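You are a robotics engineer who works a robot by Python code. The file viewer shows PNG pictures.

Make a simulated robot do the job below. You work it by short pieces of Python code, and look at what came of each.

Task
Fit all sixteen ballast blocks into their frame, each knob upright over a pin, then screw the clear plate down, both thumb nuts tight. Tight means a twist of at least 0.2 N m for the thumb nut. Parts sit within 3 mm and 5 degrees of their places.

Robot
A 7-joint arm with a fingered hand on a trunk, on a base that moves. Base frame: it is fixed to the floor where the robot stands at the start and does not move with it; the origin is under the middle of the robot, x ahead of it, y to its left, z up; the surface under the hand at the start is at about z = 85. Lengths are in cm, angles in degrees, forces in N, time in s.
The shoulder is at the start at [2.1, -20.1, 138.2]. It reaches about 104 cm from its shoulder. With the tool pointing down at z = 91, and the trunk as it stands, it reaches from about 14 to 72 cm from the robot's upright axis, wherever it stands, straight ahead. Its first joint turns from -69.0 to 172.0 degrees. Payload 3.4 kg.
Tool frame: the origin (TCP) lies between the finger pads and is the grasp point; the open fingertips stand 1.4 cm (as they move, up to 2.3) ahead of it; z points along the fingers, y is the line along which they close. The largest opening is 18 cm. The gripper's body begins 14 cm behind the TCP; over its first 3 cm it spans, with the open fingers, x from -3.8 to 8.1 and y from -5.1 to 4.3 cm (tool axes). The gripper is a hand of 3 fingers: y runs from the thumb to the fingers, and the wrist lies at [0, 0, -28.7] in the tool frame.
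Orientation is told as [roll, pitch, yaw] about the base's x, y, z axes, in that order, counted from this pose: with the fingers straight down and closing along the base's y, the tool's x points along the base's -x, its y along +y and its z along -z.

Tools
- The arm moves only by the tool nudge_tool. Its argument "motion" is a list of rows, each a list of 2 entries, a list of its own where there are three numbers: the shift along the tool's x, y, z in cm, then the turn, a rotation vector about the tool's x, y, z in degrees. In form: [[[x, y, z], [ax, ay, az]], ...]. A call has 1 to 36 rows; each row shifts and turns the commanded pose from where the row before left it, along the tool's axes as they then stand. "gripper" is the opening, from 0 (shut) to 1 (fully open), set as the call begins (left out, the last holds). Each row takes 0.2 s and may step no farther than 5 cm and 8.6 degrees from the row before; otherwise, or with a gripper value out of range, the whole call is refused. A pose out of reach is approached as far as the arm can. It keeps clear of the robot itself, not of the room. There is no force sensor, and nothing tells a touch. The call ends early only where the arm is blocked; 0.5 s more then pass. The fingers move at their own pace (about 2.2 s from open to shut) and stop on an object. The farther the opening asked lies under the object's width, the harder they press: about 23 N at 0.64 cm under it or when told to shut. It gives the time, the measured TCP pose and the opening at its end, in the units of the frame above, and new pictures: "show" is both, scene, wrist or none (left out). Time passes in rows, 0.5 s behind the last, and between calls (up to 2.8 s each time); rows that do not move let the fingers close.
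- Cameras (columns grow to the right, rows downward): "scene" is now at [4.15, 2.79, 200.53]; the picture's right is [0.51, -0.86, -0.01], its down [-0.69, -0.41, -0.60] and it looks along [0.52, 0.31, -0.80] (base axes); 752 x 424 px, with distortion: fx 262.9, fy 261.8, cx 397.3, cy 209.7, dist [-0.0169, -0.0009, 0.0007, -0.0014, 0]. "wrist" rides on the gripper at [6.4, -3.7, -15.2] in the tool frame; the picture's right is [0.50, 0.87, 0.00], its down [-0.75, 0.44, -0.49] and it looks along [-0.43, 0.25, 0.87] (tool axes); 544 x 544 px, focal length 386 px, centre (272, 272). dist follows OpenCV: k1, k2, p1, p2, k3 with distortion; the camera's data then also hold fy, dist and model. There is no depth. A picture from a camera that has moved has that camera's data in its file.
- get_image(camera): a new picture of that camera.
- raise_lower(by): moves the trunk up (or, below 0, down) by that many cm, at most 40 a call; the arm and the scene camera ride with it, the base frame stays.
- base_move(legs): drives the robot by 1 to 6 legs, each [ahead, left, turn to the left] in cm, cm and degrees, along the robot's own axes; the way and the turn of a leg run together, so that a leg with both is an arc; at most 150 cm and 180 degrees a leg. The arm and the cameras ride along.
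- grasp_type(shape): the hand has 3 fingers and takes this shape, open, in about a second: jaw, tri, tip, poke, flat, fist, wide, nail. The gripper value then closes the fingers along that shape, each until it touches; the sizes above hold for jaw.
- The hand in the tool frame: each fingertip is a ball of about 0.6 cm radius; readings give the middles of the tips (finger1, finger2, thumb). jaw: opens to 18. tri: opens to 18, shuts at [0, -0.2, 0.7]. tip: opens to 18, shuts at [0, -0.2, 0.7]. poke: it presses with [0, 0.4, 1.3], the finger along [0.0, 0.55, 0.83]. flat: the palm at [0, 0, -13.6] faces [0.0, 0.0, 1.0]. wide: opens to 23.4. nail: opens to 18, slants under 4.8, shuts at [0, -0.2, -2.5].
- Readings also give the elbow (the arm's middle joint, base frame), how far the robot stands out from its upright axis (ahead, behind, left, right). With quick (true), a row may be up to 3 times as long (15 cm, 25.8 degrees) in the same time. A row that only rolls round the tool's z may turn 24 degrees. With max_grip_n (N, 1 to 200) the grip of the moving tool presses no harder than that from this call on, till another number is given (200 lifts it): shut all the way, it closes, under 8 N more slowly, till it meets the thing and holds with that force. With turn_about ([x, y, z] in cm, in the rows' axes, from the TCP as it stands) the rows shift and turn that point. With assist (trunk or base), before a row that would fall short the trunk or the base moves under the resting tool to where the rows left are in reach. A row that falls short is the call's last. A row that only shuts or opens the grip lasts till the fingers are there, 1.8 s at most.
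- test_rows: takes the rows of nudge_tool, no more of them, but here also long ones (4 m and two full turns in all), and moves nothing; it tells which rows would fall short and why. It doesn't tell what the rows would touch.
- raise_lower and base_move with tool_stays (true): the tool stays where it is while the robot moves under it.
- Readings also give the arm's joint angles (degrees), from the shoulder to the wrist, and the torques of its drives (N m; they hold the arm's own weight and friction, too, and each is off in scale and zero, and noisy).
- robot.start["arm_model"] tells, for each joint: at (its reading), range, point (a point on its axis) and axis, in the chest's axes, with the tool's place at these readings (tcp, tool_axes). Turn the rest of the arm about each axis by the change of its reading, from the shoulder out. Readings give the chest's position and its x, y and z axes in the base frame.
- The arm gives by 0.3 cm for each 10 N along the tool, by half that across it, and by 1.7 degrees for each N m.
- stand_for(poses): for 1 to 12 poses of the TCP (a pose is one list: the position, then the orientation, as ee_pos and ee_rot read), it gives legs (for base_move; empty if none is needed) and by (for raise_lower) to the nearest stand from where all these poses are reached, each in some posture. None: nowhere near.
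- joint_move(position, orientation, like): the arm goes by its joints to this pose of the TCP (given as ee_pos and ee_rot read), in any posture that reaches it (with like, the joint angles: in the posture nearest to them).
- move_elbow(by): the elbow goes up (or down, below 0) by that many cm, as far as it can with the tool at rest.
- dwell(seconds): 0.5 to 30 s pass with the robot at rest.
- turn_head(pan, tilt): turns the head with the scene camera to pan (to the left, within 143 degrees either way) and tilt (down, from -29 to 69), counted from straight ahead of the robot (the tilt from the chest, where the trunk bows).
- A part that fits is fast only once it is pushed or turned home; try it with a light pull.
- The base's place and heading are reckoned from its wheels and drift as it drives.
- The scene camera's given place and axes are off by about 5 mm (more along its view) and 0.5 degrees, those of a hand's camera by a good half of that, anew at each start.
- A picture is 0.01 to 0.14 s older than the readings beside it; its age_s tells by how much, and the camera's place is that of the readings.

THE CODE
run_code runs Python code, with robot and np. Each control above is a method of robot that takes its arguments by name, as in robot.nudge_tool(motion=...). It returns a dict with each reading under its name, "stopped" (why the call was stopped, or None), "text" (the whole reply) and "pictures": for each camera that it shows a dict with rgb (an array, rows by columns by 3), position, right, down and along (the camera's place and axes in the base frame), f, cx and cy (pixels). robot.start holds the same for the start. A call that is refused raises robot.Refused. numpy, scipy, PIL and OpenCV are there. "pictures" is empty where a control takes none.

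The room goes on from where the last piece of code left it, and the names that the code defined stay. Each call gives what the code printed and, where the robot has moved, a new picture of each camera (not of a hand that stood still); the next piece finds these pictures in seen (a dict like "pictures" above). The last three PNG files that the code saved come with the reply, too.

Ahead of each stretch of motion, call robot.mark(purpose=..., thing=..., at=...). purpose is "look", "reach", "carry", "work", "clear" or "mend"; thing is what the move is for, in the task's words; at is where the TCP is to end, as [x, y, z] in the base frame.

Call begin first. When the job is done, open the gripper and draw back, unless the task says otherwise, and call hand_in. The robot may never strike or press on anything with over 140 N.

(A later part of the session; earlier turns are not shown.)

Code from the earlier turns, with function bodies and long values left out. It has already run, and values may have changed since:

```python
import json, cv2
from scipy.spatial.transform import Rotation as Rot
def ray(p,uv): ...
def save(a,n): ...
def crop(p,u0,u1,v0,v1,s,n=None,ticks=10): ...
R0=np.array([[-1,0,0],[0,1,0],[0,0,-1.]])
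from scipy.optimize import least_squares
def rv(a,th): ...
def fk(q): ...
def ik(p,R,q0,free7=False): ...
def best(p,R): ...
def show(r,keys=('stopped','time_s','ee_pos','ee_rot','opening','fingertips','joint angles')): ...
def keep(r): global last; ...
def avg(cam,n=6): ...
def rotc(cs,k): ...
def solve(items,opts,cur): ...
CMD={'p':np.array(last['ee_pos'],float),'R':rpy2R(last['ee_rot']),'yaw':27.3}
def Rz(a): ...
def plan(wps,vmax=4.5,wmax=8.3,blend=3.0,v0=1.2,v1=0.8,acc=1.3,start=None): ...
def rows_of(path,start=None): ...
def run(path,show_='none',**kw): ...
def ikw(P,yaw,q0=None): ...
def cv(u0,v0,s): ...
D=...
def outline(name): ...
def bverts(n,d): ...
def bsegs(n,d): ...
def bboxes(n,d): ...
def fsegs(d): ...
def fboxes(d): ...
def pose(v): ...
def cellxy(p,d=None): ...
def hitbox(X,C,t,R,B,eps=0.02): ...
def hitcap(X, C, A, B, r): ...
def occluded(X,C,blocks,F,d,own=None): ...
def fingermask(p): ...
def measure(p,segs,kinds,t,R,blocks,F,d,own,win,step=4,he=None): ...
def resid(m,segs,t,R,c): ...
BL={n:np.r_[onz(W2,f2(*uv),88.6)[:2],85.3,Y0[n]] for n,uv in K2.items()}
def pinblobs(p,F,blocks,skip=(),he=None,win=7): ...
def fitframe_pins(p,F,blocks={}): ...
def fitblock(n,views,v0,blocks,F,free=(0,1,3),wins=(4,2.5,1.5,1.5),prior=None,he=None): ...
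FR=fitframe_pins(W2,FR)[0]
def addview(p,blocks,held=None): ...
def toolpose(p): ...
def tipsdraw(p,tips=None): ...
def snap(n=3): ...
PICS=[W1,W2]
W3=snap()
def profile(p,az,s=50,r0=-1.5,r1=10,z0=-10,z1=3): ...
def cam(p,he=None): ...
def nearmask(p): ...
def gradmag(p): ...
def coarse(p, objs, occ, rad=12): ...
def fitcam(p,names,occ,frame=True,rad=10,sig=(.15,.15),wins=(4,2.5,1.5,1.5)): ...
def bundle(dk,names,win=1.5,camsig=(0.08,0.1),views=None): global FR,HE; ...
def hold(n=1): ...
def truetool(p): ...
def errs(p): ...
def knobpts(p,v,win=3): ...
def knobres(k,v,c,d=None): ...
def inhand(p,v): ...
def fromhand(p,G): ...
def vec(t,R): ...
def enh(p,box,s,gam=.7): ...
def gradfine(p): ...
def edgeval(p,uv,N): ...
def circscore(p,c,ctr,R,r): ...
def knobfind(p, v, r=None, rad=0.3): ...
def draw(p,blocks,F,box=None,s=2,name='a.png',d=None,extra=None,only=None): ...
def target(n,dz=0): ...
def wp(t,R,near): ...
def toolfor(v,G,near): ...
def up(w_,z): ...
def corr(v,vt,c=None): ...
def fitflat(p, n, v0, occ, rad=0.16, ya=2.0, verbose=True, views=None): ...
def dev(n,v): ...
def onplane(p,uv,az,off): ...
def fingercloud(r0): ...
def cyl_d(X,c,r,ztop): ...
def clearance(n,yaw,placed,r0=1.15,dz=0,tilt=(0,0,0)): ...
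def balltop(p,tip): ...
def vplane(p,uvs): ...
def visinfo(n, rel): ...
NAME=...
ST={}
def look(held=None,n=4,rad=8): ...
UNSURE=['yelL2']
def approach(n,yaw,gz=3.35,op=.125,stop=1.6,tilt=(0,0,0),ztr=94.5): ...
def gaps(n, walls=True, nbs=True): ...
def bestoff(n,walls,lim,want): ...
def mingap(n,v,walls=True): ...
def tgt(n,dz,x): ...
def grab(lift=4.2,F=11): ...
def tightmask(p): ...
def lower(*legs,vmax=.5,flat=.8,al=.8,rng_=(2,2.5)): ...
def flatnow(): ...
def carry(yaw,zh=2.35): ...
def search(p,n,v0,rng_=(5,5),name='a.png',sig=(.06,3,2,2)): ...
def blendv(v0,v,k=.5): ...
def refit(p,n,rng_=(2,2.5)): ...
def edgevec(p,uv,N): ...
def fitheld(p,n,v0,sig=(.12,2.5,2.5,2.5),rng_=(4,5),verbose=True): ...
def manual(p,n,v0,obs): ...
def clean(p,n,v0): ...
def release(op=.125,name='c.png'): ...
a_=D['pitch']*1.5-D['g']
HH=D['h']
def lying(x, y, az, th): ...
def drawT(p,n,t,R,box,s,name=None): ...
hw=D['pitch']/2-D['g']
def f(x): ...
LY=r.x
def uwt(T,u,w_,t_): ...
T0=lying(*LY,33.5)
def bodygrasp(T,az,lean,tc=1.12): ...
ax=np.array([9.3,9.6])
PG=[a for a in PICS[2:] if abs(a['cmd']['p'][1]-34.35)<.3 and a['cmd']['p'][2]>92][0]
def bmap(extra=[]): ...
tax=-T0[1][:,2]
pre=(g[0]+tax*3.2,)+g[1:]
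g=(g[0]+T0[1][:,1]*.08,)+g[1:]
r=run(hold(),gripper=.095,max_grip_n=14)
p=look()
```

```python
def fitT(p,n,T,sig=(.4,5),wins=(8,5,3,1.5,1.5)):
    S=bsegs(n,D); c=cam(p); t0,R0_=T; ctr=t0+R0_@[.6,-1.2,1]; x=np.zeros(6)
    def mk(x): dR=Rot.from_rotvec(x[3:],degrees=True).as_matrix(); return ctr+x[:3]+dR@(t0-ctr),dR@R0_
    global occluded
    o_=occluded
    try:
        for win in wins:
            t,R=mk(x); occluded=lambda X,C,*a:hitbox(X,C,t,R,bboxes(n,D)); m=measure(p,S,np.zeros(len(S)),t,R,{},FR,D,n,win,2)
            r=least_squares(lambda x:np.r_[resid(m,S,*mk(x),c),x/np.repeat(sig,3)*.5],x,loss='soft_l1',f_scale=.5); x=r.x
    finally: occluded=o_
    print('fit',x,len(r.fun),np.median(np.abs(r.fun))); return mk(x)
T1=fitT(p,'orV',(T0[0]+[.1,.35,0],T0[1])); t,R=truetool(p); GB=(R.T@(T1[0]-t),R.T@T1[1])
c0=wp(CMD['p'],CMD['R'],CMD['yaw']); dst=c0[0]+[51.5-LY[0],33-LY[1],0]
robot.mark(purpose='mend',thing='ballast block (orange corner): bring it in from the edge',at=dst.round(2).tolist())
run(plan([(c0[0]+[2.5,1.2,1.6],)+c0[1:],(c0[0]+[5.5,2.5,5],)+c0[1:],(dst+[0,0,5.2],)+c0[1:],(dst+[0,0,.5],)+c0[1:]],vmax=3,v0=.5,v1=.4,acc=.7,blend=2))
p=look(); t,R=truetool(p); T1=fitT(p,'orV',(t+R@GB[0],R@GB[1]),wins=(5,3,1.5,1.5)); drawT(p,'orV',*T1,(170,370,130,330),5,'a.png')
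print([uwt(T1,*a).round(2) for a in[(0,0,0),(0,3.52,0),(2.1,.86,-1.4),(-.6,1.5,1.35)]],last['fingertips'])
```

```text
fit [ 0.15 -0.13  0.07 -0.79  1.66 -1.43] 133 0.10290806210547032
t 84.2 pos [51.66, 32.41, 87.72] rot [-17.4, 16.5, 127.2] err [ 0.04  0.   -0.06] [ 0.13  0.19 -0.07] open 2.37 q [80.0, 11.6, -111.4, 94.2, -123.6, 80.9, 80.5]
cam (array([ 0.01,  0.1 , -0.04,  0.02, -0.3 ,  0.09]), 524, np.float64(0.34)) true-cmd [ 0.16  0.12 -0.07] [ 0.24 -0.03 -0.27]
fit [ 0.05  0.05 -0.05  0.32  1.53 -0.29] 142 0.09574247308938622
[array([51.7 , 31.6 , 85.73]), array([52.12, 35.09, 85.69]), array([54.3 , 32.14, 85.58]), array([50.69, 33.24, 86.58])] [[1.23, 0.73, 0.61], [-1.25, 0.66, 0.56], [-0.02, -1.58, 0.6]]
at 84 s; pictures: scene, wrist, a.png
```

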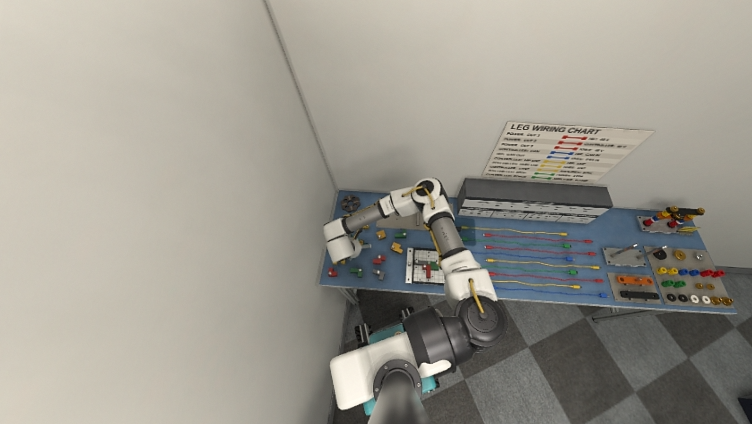

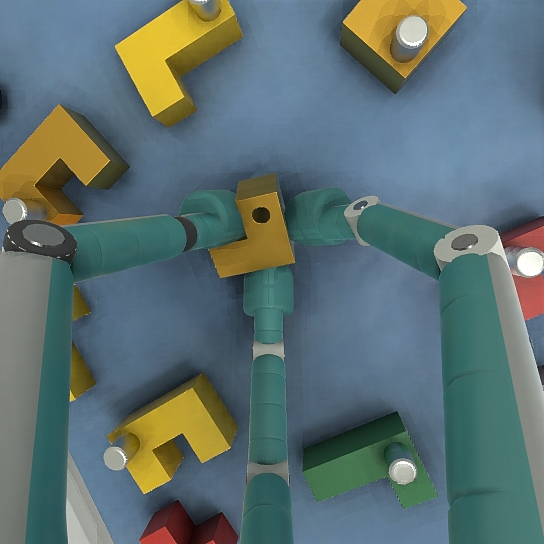

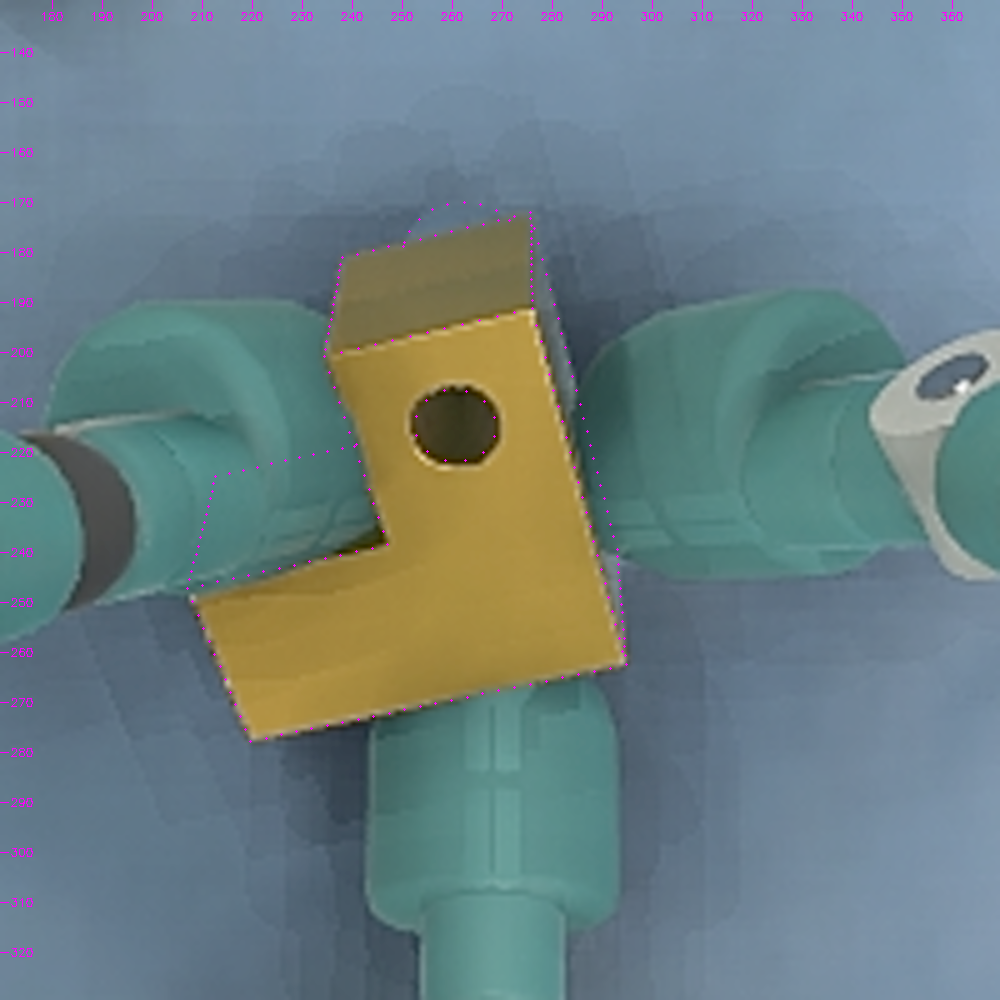

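```python
c0=wp(CMD['p'],CMD['R'],CMD['yaw'])
run(plan([(c0[0]-[0,0,.36],)+c0[1:]],vmax=.3,v0=.3,v1=.2))
run(hold(),gripper=.18)
p=look(); a=uwt(T1,0,1.76,0); T2=lying(a[0],a[1],-6.8,33.5); T2=fitT(p,'orV',T2,sig=(.3,2),wins=(5,3,1.5,1.5)); drawT(p,'orV',*T2,(170,370,130,330),5,'a.png')
print([uwt(T2,*a).round(2) for a in[(0,0,0),(0,3.52,0),(2.1,.86,-1.4)]])
a=uwt(T2,0,1.76,0); AZ=np.degrees(np.arctan2(T2[1][1,0],T2[1][0,0]))-90; PV=np.r_[a[:2],D['zt']]; print(PV,AZ)
TL=Rz(AZ)@[0,15,0]; YW=AZ+90; RP=Rot.from_rotvec(TL,degrees=True).as_matrix()@Rz(YW)@R0; THUMB=np.array([0,-4.6,.55])
def ball(x,w_,z): return (PV+Rz(AZ)@[x,w_-1.76,z]-RP@THUMB,YW,TL)
c0=wp(CMD['p'],CMD['R'],CMD['yaw']); tax=-T2[1][:,2]
robot.mark(purpose='mend',thing='ballast block (orange corner): roll it upright',at=ball(3.6,1.1,3.)[0].round(2).tolist())
run(plan([(c0[0]+tax*3.2,)+c0[1:]],vmax=1.5,v0=.6,v1=1.2))
run(plan([(CMD['p']+[1,0,2.2],120,c0[2]*.7),ball(3.9,1.1,6.8),ball(3.7,1.1,3.05)],v1=.5,blend=1.5,wmax=7),gripper=8/18)
p=look(); print(last['fingertips']); t,R=truetool(p); print('thumb',Rz(-AZ)@(t+R@THUMB-PV)); drawT(p,'orV',*T2,(100,400,100,380),4,'b.png')
```

```text
t 84.8 pos [51.66, 32.52, 87.35] rot [-17.4, 16.5, 127.2] err [ 0.04  0.11 -0.07] [ 0.13  0.19 -0.07] open 2.37 q [79.7, 11.4, -111.5, 94.0, -123.8, 80.8, 80.6]
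t 86.2 pos [51.63, 32.51, 87.32] rot [-17.5, 16.6, 127.1] err [ 0.01  0.1  -0.1 ] [ 0.11  0.05 -0.14] open 3.18 q [79.7, 11.4, -111.5, 94.0, -123.8, 80.8, 80.6]
cam (array([-0.12, -0.08,  0.12,  0.16, -0.18,  0.05]), 517, np.float64(0.38)) true-cmd [ 0.06  0.14 -0.  ] [ 0.2  -0.08 -0.29]
fit [ 0.03  0.08  0.02  0.08  0.55 -0.78] 186 0.07054845065936141
[array([51.7 , 31.69, 85.2 ]), array([52.16, 35.18, 85.2 ]), array([54.31, 32.21, 85.17])]
[51.93 33.44 85.18] -7.581694165334412
t 87.3 pos [50.05, 32.75, 89.99] rot [-17.5, 16.5, 127.1] err [ 0.15  0.12 -0.12] [ 0.19  0.11 -0.14] open 3.18 q [81.4, 10.8, -110.0, 97.3, -122.2, 83.9, 82.5]
t 90.5 pos [51.28, 32.85, 89.85] rot [15.0, -0.1, 82.7] err [ 0.04 -0.01 -0.1 ] [ 0.1  -0.01  0.28] open 7.9 q [70.5, 24.0, -92.8, 76.0, -89.9, 76.1, 85.3]
cam (array([ 0.22,  0.18,  0.03,  0.05, -0.01, -0.  ]), 437, np.float64(0.29)) true-cmd [-0.06  0.23 -0.03] [ 0.   -0.04  0.26]
[[4.02, 2.28, 0.68], [-3.96, 2.29, 0.86], [0.01, -4.59, 0.68]]
thumb [ 3.62 -0.42  3.03]
at 90 s; pictures: scene, wrist, a.png, b.png
```

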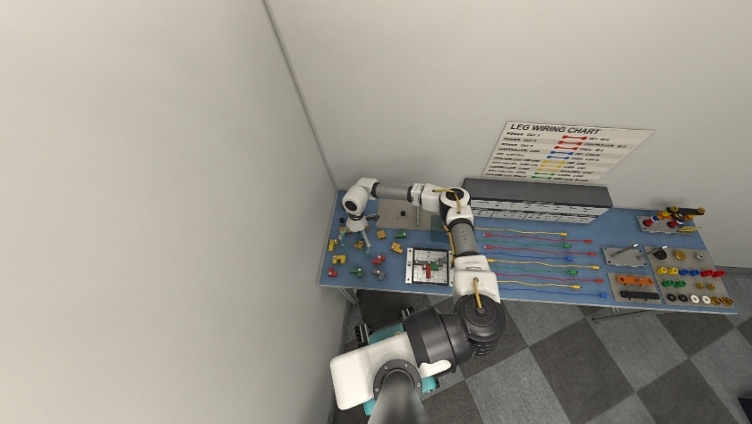

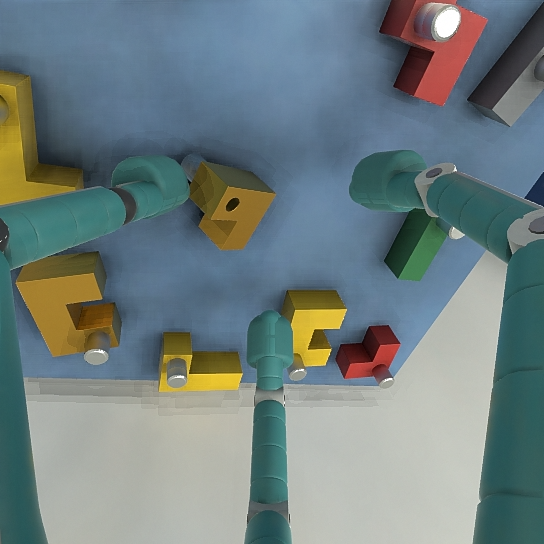

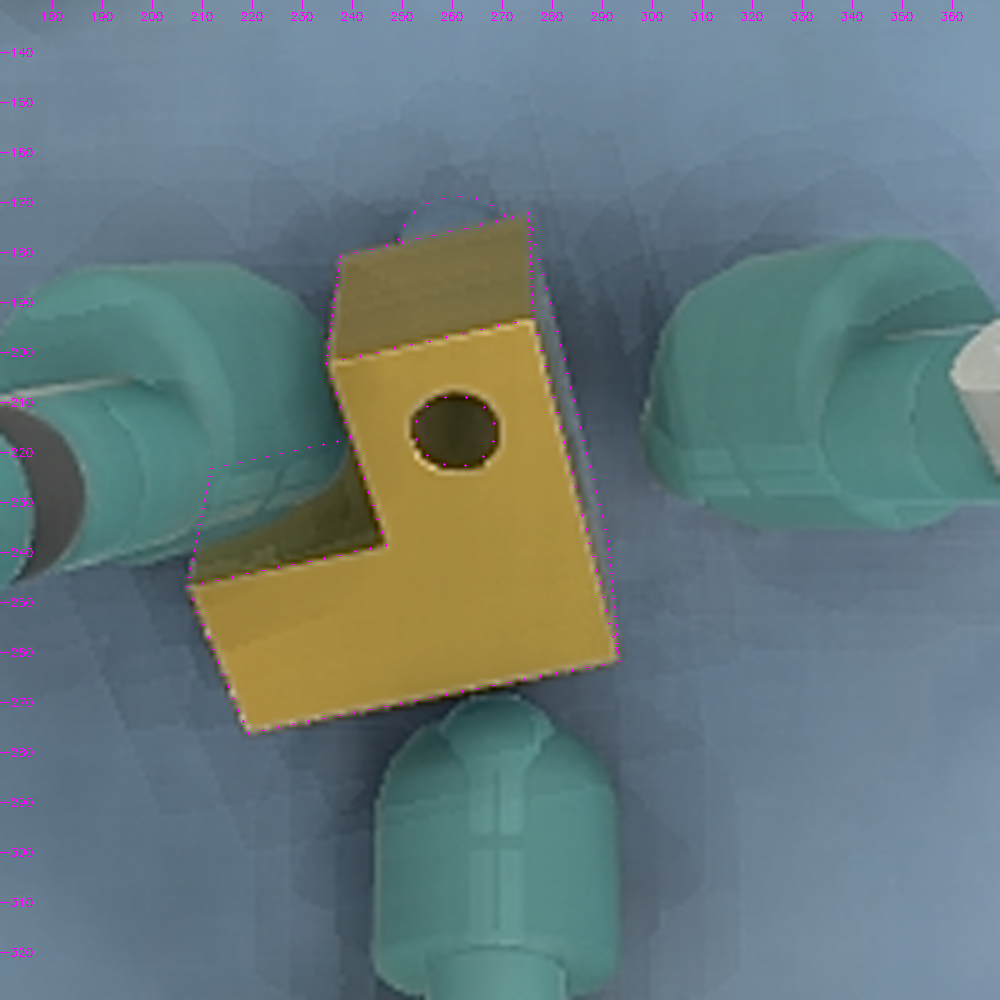

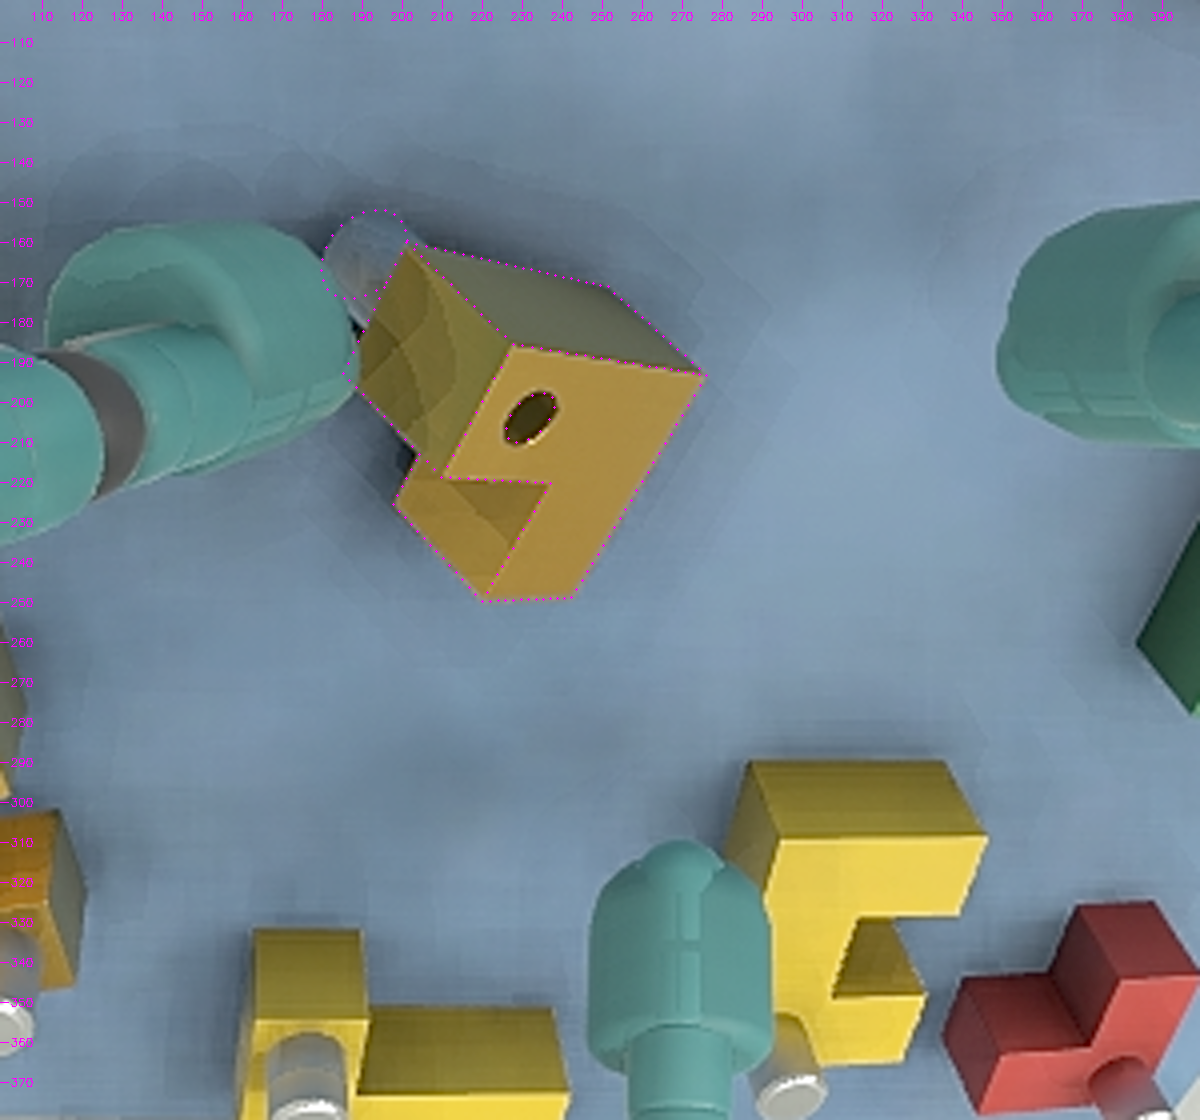

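```python
W_=[ball(rr*np.cos(np.radians(an)),.92,rr*np.sin(np.radians(an))) for an,rr in[(46,4.2),(52,4.12),(58,4.07),(64,4.03),(70,4.0),(75,3.98)]]
run(plan(W_,vmax=.35,v0=.3,v1=.2,blend=.1))
p=look(); T3=lying(PV[0],PV[1],AZ,90); drawT(p,'orV',*T3,(100,400,100,380),4,'b.png')
```

```text
t 92.7 pos [48.61, 32.97, 90.77] rot [14.9, -0.3, 82.7] err [ 0.04 -0.07  0.02] [ 0.28 -0.14  0.28] open 7.97 q [71.0, 24.1, -93.1, 80.8, -90.8, 76.1, 90.2]
cam (array([ 0.07,  0.1 ,  0.05,  0.09, -0.16, -0.03]), 349, np.float64(0.3)) true-cmd [-0.04  0.22  0.18] [ 0.04 -0.23  0.26]
at 93 s; pictures: scene, wrist, b.png
```

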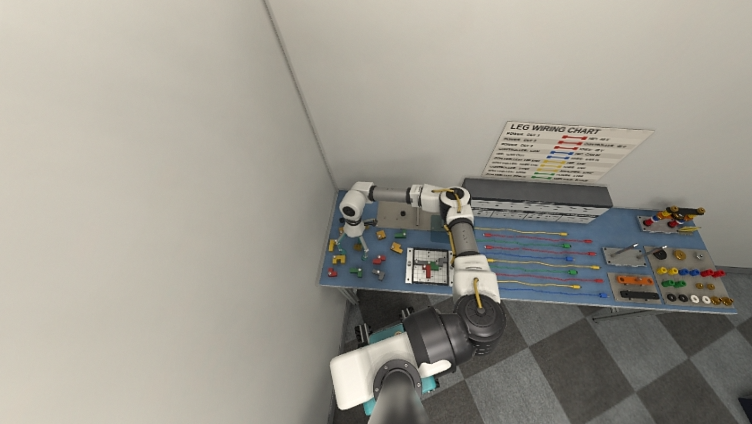

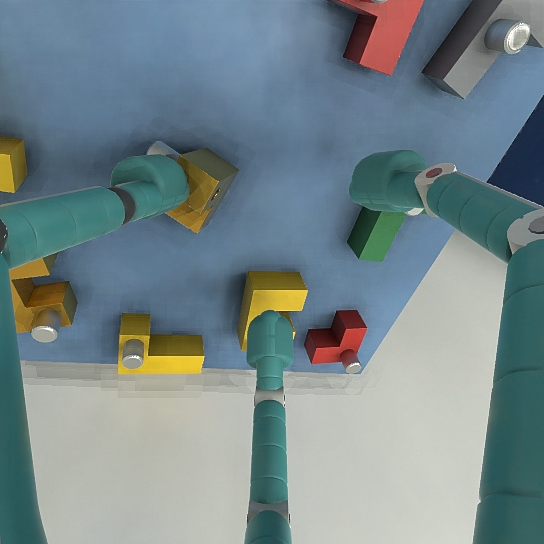

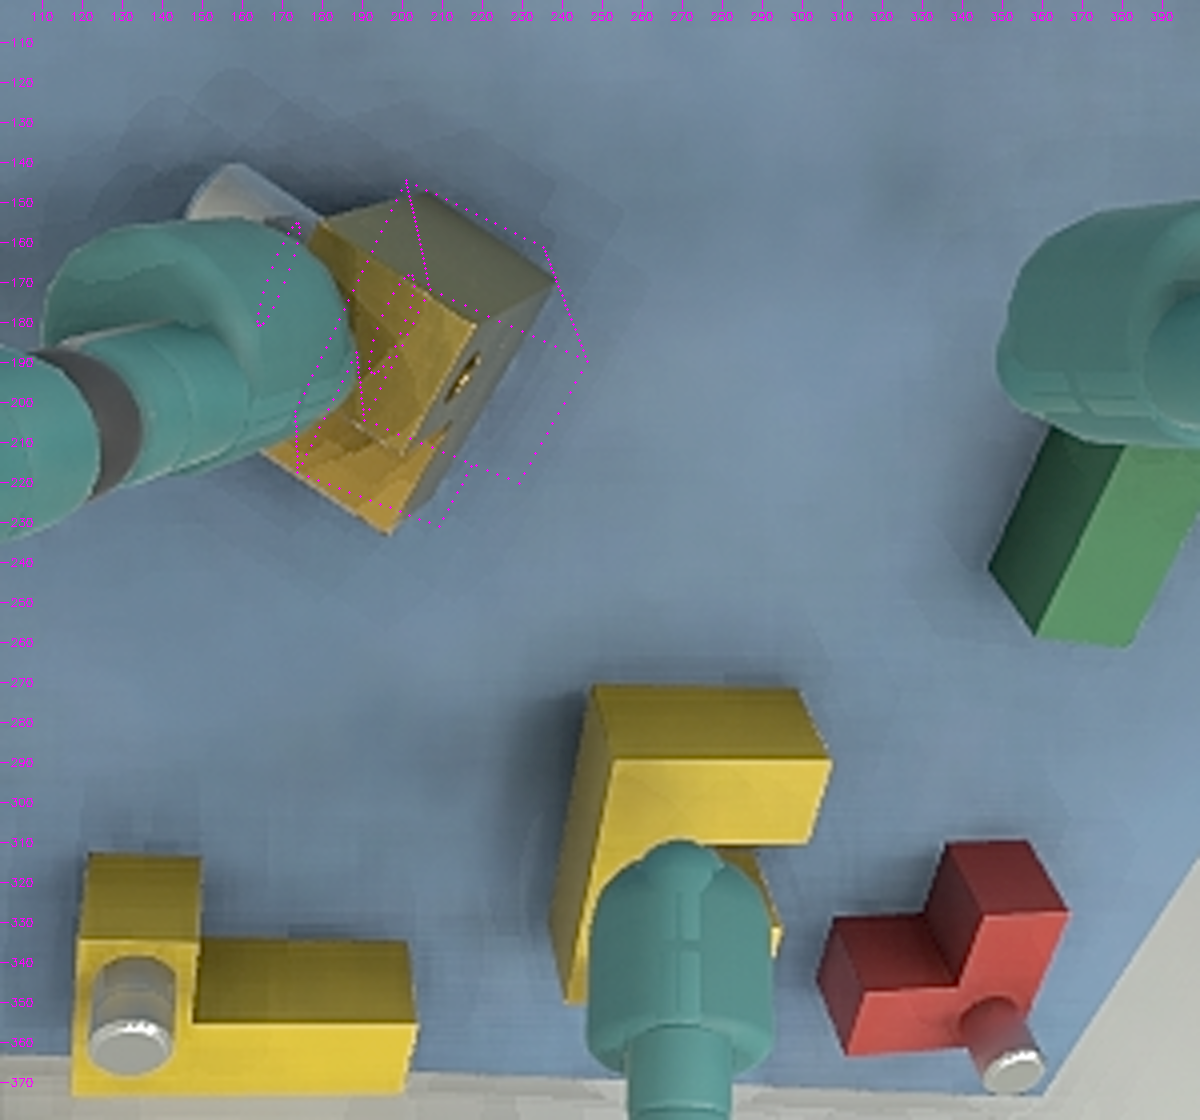

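```python
T3=fitT(p,'orV',lying(PV[0],PV[1],AZ,66),sig=(.3,8),wins=(8,5,3,1.5,1.5)); t,R=truetool(p); b_=T3[1].T@(t+R@THUMB-T3[0])
th=np.degrees(np.arcsin(T3[1][2,1])); print('theta',th,'ball u,w,t',b_[1]+a_,b_[0]+hw,HH-b_[2],[uwt(T3,*a).round(2) for a in[(0,0,0),(0,3.52,0)]])
drawT(p,'orV',*T3,(120,280,120,260),6,'a.png')
```

```text
fit [-0.15 -0.02  0.14  0.38  2.62 -1.85] 155 0.08575777920084016
theta 63.353355109984086 ball u,w,t 4.035831208629729 1.238979340347875 0.673511558703197 [array([51.42, 31.69, 85.31]), array([51.99, 35.16, 85.31])]
at 93 s; pictures: a.png
```

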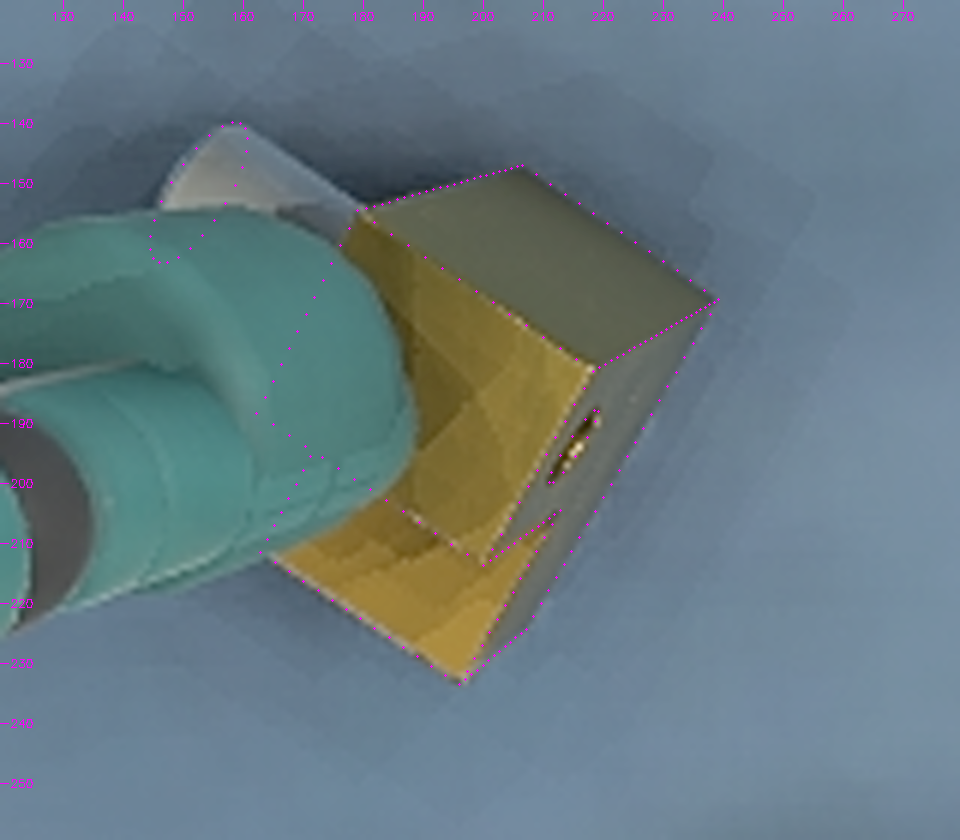

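```python
W_=[ball(-.2+rr*np.cos(np.radians(an)),.92,rr*np.sin(np.radians(an))) for an,rr in[(78,3.98),(84,3.99),(90,4.0),(94,4.05)]]
pa=plan(W_,vmax=.35,v0=.3,v1=.25,blend=.1); st=dict(p=pa[-1][0],R=pa[-1][1],yaw=pa[-1][2])
pa+=plan([ball(-.3,.9,4.8),ball(2.4,.8,4.5),ball(2.4,.8,2.55)],vmax=1.2,v0=.5,v1=.4,blend=.8,start=st)
run(pa)
p=look(); T4=fitT(p,'orV',lying(PV[0]-.2,PV[1],AZ-1.5,90),sig=(.3,4),wins=(8,5,3,1.5,1.5)); drawT(p,'orV',*T4,(130,330,110,290),6,'a.png')
t,R=truetool(p); b_=T4[1].T@(t+R@THUMB-T4[0]); print('theta',np.degrees(np.arcsin(T4[1][2,1])),'ball u,w,t',b_[1]+a_,b_[0]+hw,HH-b_[2],[uwt(T4,*a).round(2) for a in[(0,0,0),(0,3.52,0)]])
```

```text
t 95.4 pos [49.82, 32.87, 89.36] rot [15.0, -0.1, 82.7] err [-0.1   0.13 -0.09] [ 0.1  -0.01  0.28] open 7.99 q [69.9, 24.0, -93.0, 77.9, -90.8, 75.5, 87.2]
cam (array([ 0.04,  0.16, -0.04,  0.05, -0.02, -0.07]), 379, np.float64(0.27)) true-cmd [-0.13  0.31  0.02] [0.01 0.   0.26]
fit [-0.03  0.02  0.03  0.05 -0.22 -0.28] 181 0.10565219552294725
theta 89.77122655475895 ball u,w,t 2.5327286756942677 1.2033046210405884 -2.486578195665213 [array([51.42, 31.72, 85.21]), array([51.99, 35.19, 85.22])]
at 95 s; pictures: scene, wrist, a.png
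```

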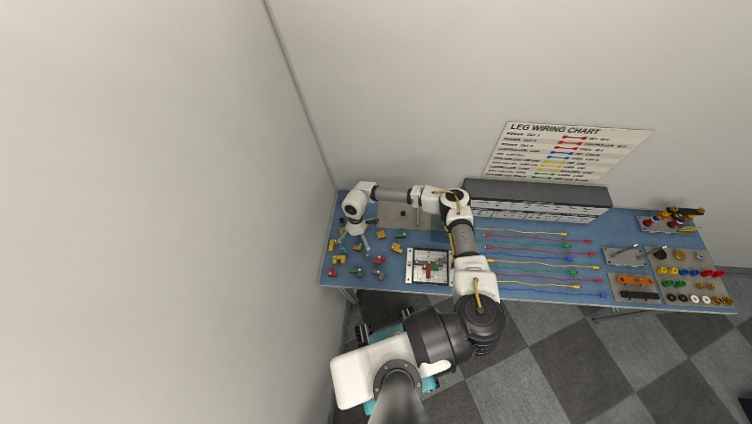

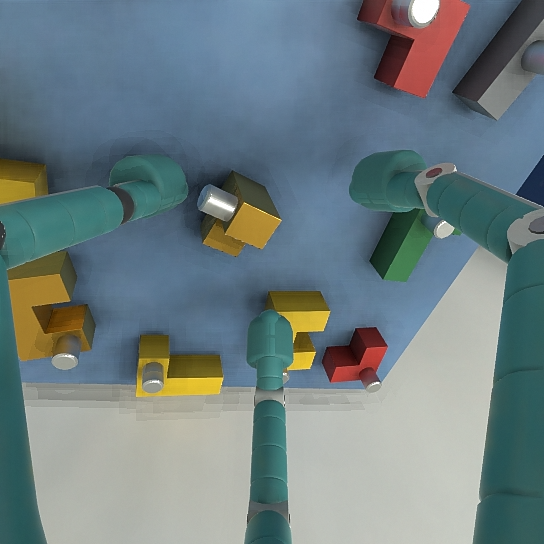

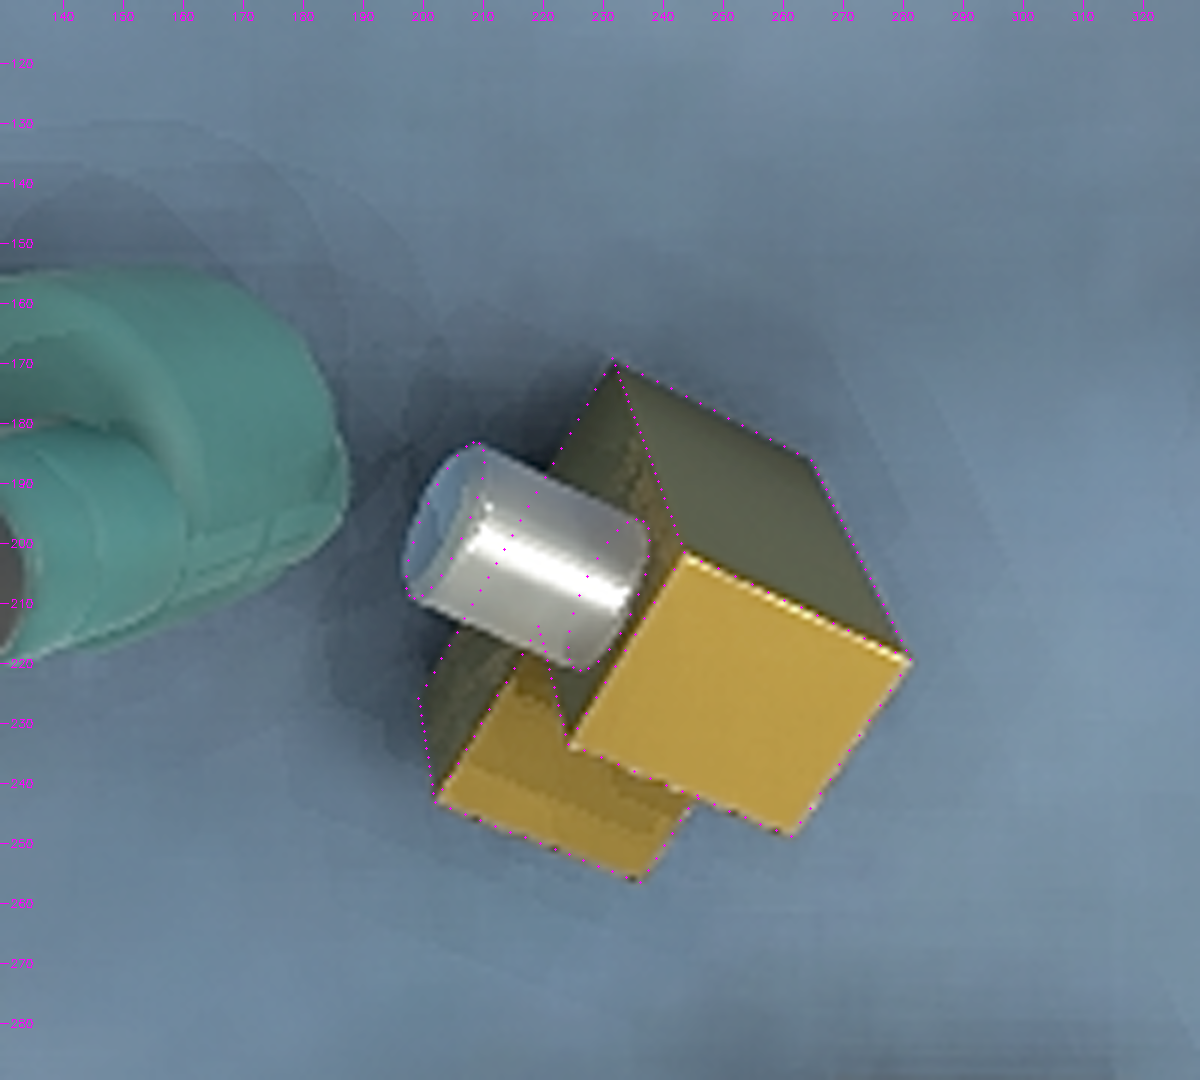

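```python
AZ2=np.degrees(np.arctan2(T4[1][1,0],T4[1][0,0]))-90; P2_=uwt(T4,0,.9,HH); P2_[2]=D['zt']; off=t-CMD['p']; off[0]*=.7
def ball2(ph,u,d_):
    c_,s_=np.cos(np.radians(ph)),np.sin(np.radians(ph)); return (P2_+Rz(AZ2)@[d_*c_-u*s_,0,d_*s_+u*c_]-RP@THUMB-off,YW,TL)
W_=[ball2(0,2.85,4.05)]+[ball2(ph,2.88-.0095*ph,3.86-.0015*min(ph,40)) for ph in range(2,76,6)]
pa=plan(W_,vmax=.45,v0=.3,v1=.25,blend=.1); st=dict(p=pa[-1][0],R=pa[-1][1],yaw=pa[-1][2])
pa+=plan([(pa[-1][0]+[-.1,0,1.5],YW,TL)],vmax=1,v0=.3,v1=.6,acc=.4,start=st)
run(pa)
p=look(); T5=lying(0,0,AZ2,180); T5=(T5[0]+P2_-uwt(T5,0,.9,HH),T5[1]); v=vec(*T5)[:4]; print(v)
v,k=fitflat(p,'orV',v,{m:BL[m] for m in BL if m!='orV'},rad=.5,ya=5); print(v,k); drawT(p,'orV',*pose(v),(110,330,90,290),5,'a.png')
```

```text
t 99.6 pos [44.15, 33.31, 92.65] rot [14.9, -0.2, 82.7] err [-0.17 -0.04  0.02] [ 0.19 -0.13  0.28] open 7.95 q [71.5, 23.6, -92.9, 87.7, -92.0, 76.7, 97.7]
cam (array([ 0.01,  0.2 ,  0.03,  0.  , -0.01,  0.03]), 284, np.float64(0.32)) true-cmd [-0.15  0.17  0.1 ] [-0.    0.    0.26]
[46.99 33.31 85.18 80.64]
[46.85 33.3  85.18 83.29] 122
at 100 s; pictures: scene, wrist, a.png
```

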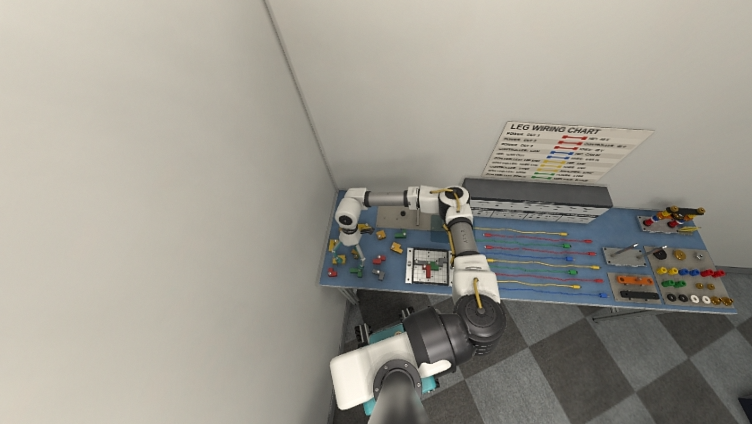

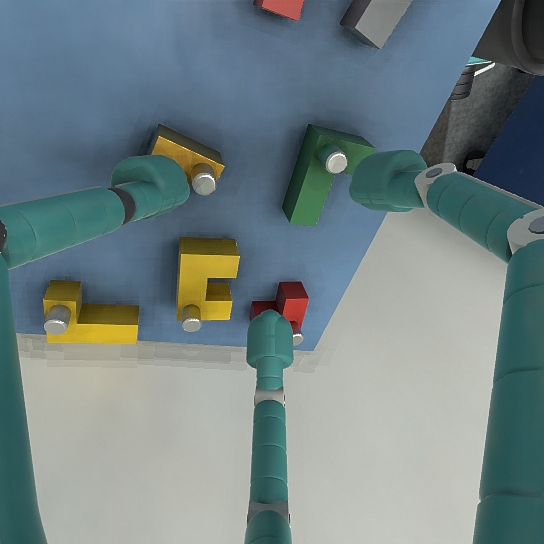

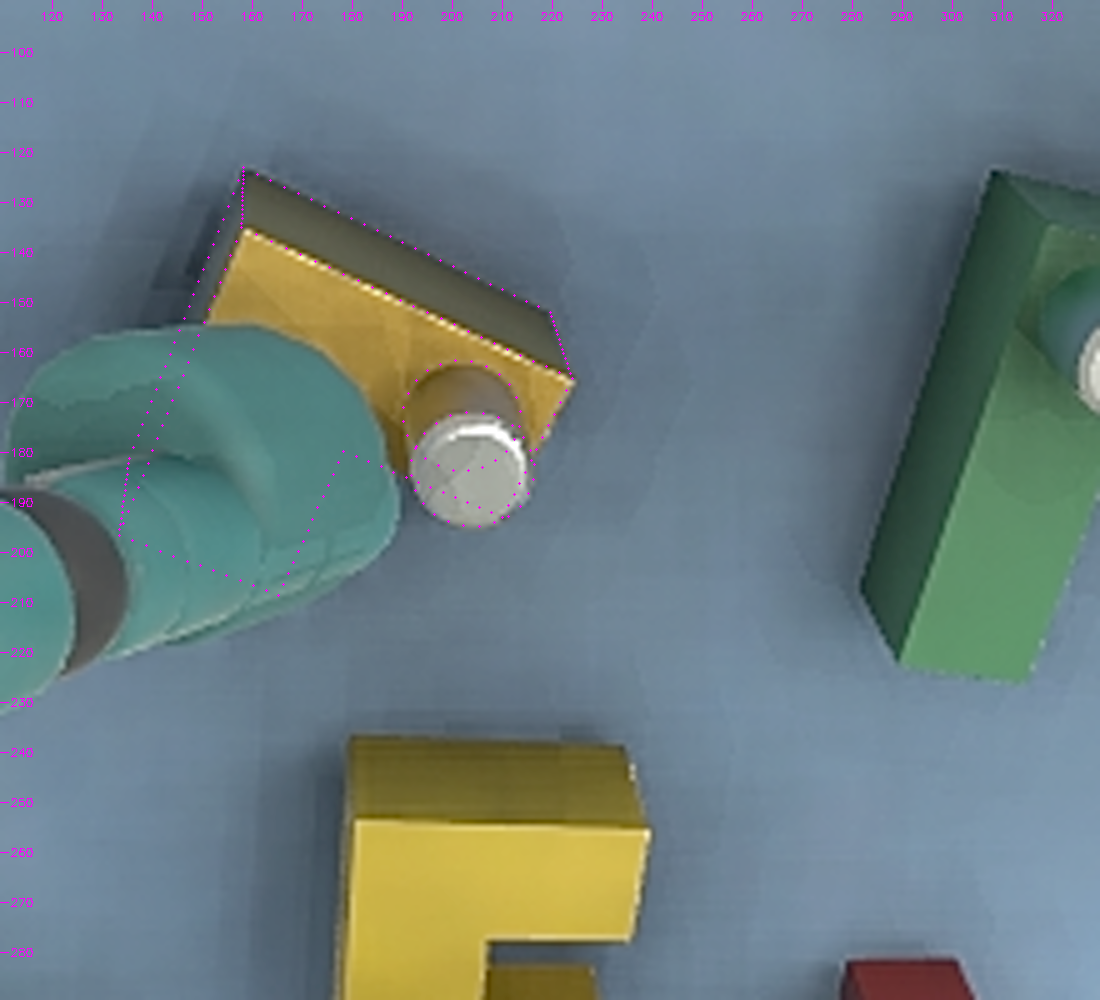

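```python
BL['orV']=v; UNSURE.remove('orV'); GC=np.array([.04,.02,0])
def grab(lift=4.2,op=.74,k=.7):
    n=ST['n']; c=wp(CMD['p'],CMD['R'],CMD['yaw']); d_=ST['d'].copy(); d_[:2]*=k
    run(plan([(c[0]+d_,)+c[1:]],vmax=1,v0=.7,v1=.5))
    r=run(hold(),gripper=op/18,max_grip_n=200); print(r['fingertips'])
    p=snap(2); tightmask(p); t,R=toolpose(p); p['dv']=np.zeros(6); t,R=truetool(p); v0=np.r_[t+R@(GC+[0,0,.5])-[0,0,ST['gz']-.5],BL[n][3]]
    kc=R.T@(knobfind(p,v0,rad=.4)[0]-t); print('knob top in hand',kc)
    if kc[1]>.33 or abs(kc[0])>.3: crop(p,200,340,180,320,6,'b.png'); print('NOT LIFTED'); return False
    lift_(lift); return True
def lift_(lift=4.2):
    n=ST['n']; robot.mark(purpose='carry',thing='ballast block (%s)'%NAME[n],at=(target(n)[:3]+[0,0,ST['gz']]).round(2).tolist())
    c=wp(CMD['p'],CMD['R'],CMD['yaw']); r=run(plan([(c[0]+[0,0,lift],)+c[1:]],v0=.5,acc=.8)); print(r['fingertips'])
    p=look(n); t,R=truetool(p); v0=np.r_[t+R@(GC+[0,0,.5])-[0,0,ST['gz']-.5],BL[n][3]]
    v=fitheld(p,n,v0,sig=(.12,3,4,4),rng_=(4,7.5)); ST['G']=G=inhand(p,v); ST['p']=p; print('grip centre',G[0]+G[1]@[0,0,ST['gz']-.5])
    draw(p,{n:v},FR,(160,380,100,340),5,'b.png')
approach('orV',163,gz=3.3,ztr=92.5)
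```

```text
t 102.8 pos [46.84, 33.38, 90.1] rot [0.2, 0.1, 163.2] err [0.02 0.04 0.02] [-0.22 -0.04  0.2 ] open 2.19 q [76.9, 19.4, -101.2, 91.0, -103.5, 75.2, 28.8]
cam (array([-0.12, -0.05, -0.16, -0.31, -0.07,  0.17]), 312, np.float64(0.28)) true-cmd [ 0.02  0.06 -0.04] [-0.21  0.06  0.03]
block moved by [-0.01 -0.01  0.   -0.18] 183
to go [-0.04 -0.07 -1.56]
at 103 s; pictures: scene, wrist, a.png
```

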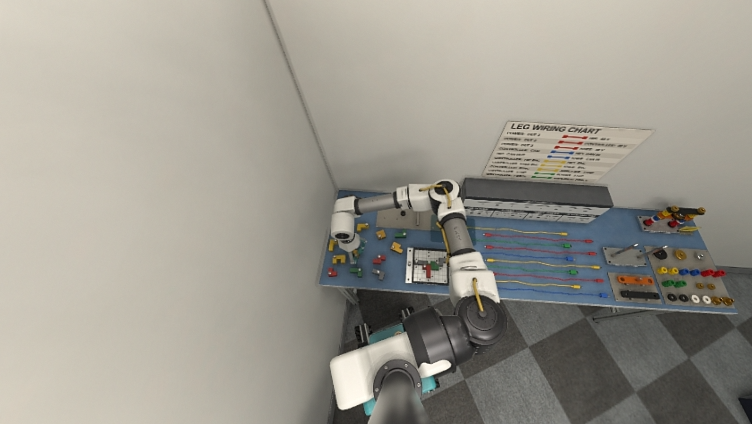

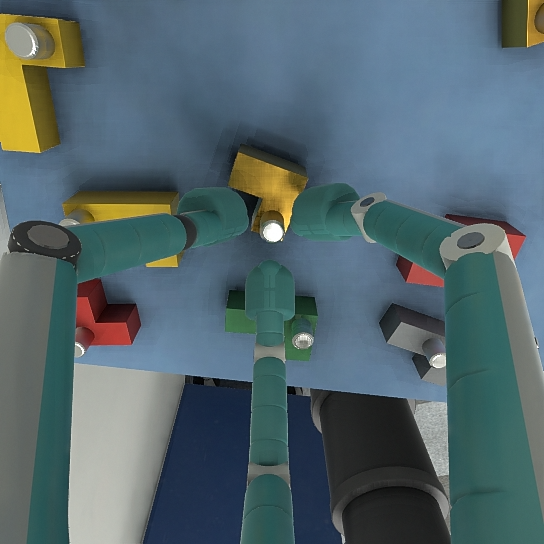

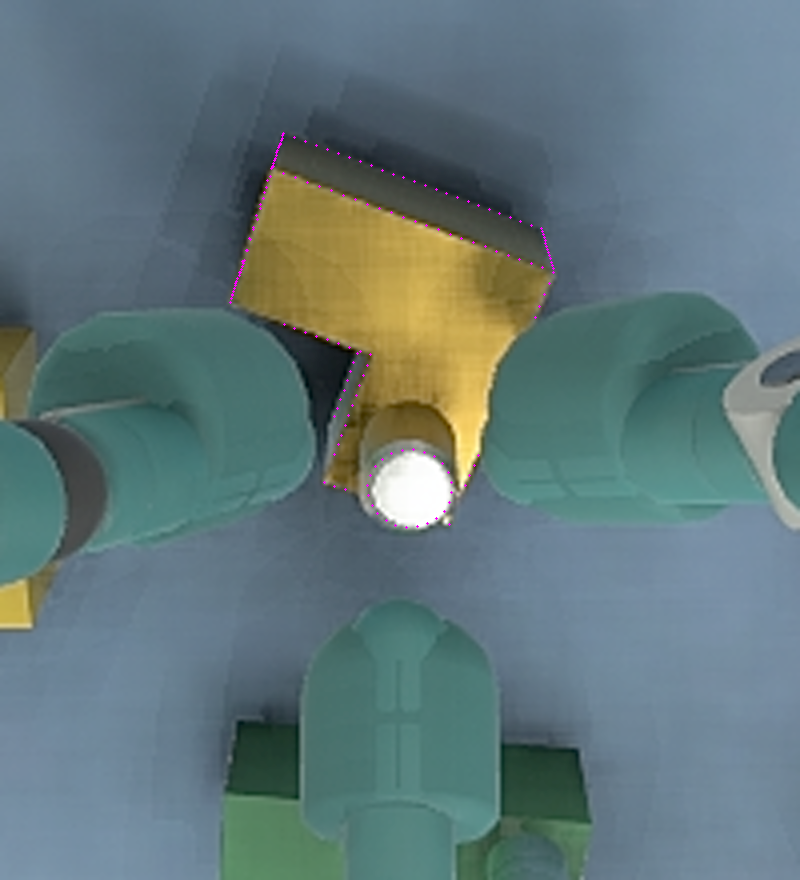

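```python
GC=np.array([0,-.02,0]); t,R=truetool(ST['p']); ST['d']=BL['orV'][:3]+[0,0,ST['gz']-.5]-(t+R@(GC+[0,0,.5])); print(ST['d'])
grab(k=.9)
```

```text
[-0.01 -0.12 -1.56]
t 103.8 pos [46.84, 33.27, 88.45] rot [0.2, 0.2, 163.2] err [ 0.03  0.04 -0.07] [-0.25 -0.13  0.2 ] open 2.19 q [75.7, 19.1, -101.8, 90.0, -104.6, 74.2, 28.7]
t 104.8 pos [46.84, 33.27, 88.41] rot [0.2, 0.2, 163.1] err [ 0.03  0.04 -0.11] [-0.25 -0.13  0.1 ] open 1.06 q [75.6, 19.2, -101.8, 90.1, -104.6, 74.1, 28.7]
[[1.0, 0.51, 0.73], [-0.77, 0.48, 0.72], [0.02, -1.01, 0.78]]
knob top in hand [ 0.08  0.06 -0.01]
t 106.3 pos [46.75, 33.11, 92.51] rot [0.2, 0.0, 163.1] err [-0.06 -0.12 -0.21] [-0.19  0.06  0.1 ] open 0.99 q [78.8, 20.0, -100.5, 92.8, -101.8, 76.5, 29.5]
[[0.96, 0.53, 0.7], [-0.77, 0.48, 0.72], [0.05, -0.85, 0.59]]
cam (array([-0.01, -0.01, -0.01, -0.19, -0.23,  0.04]), 267, np.float64(0.29)) true-cmd [-0.05  0.06 -0.09] [-0.01  0.24 -0.05]
held [46.68 33.36 89.32 82.88  3.67  2.9 ] knob 8.3 [(490, [-0.2, 3.7, 2.9]), (489, [-0.2, 3.7, 2.9]), (489, [-0.2, 3.7, 2.8]), (489, [-0.3, 3.7, 2.9]), (488, [-0.3, 3.6, 2.7])]
grip centre [0.09 0.08 0.51]
at 106 s; pictures: scene, wrist, b.png
```

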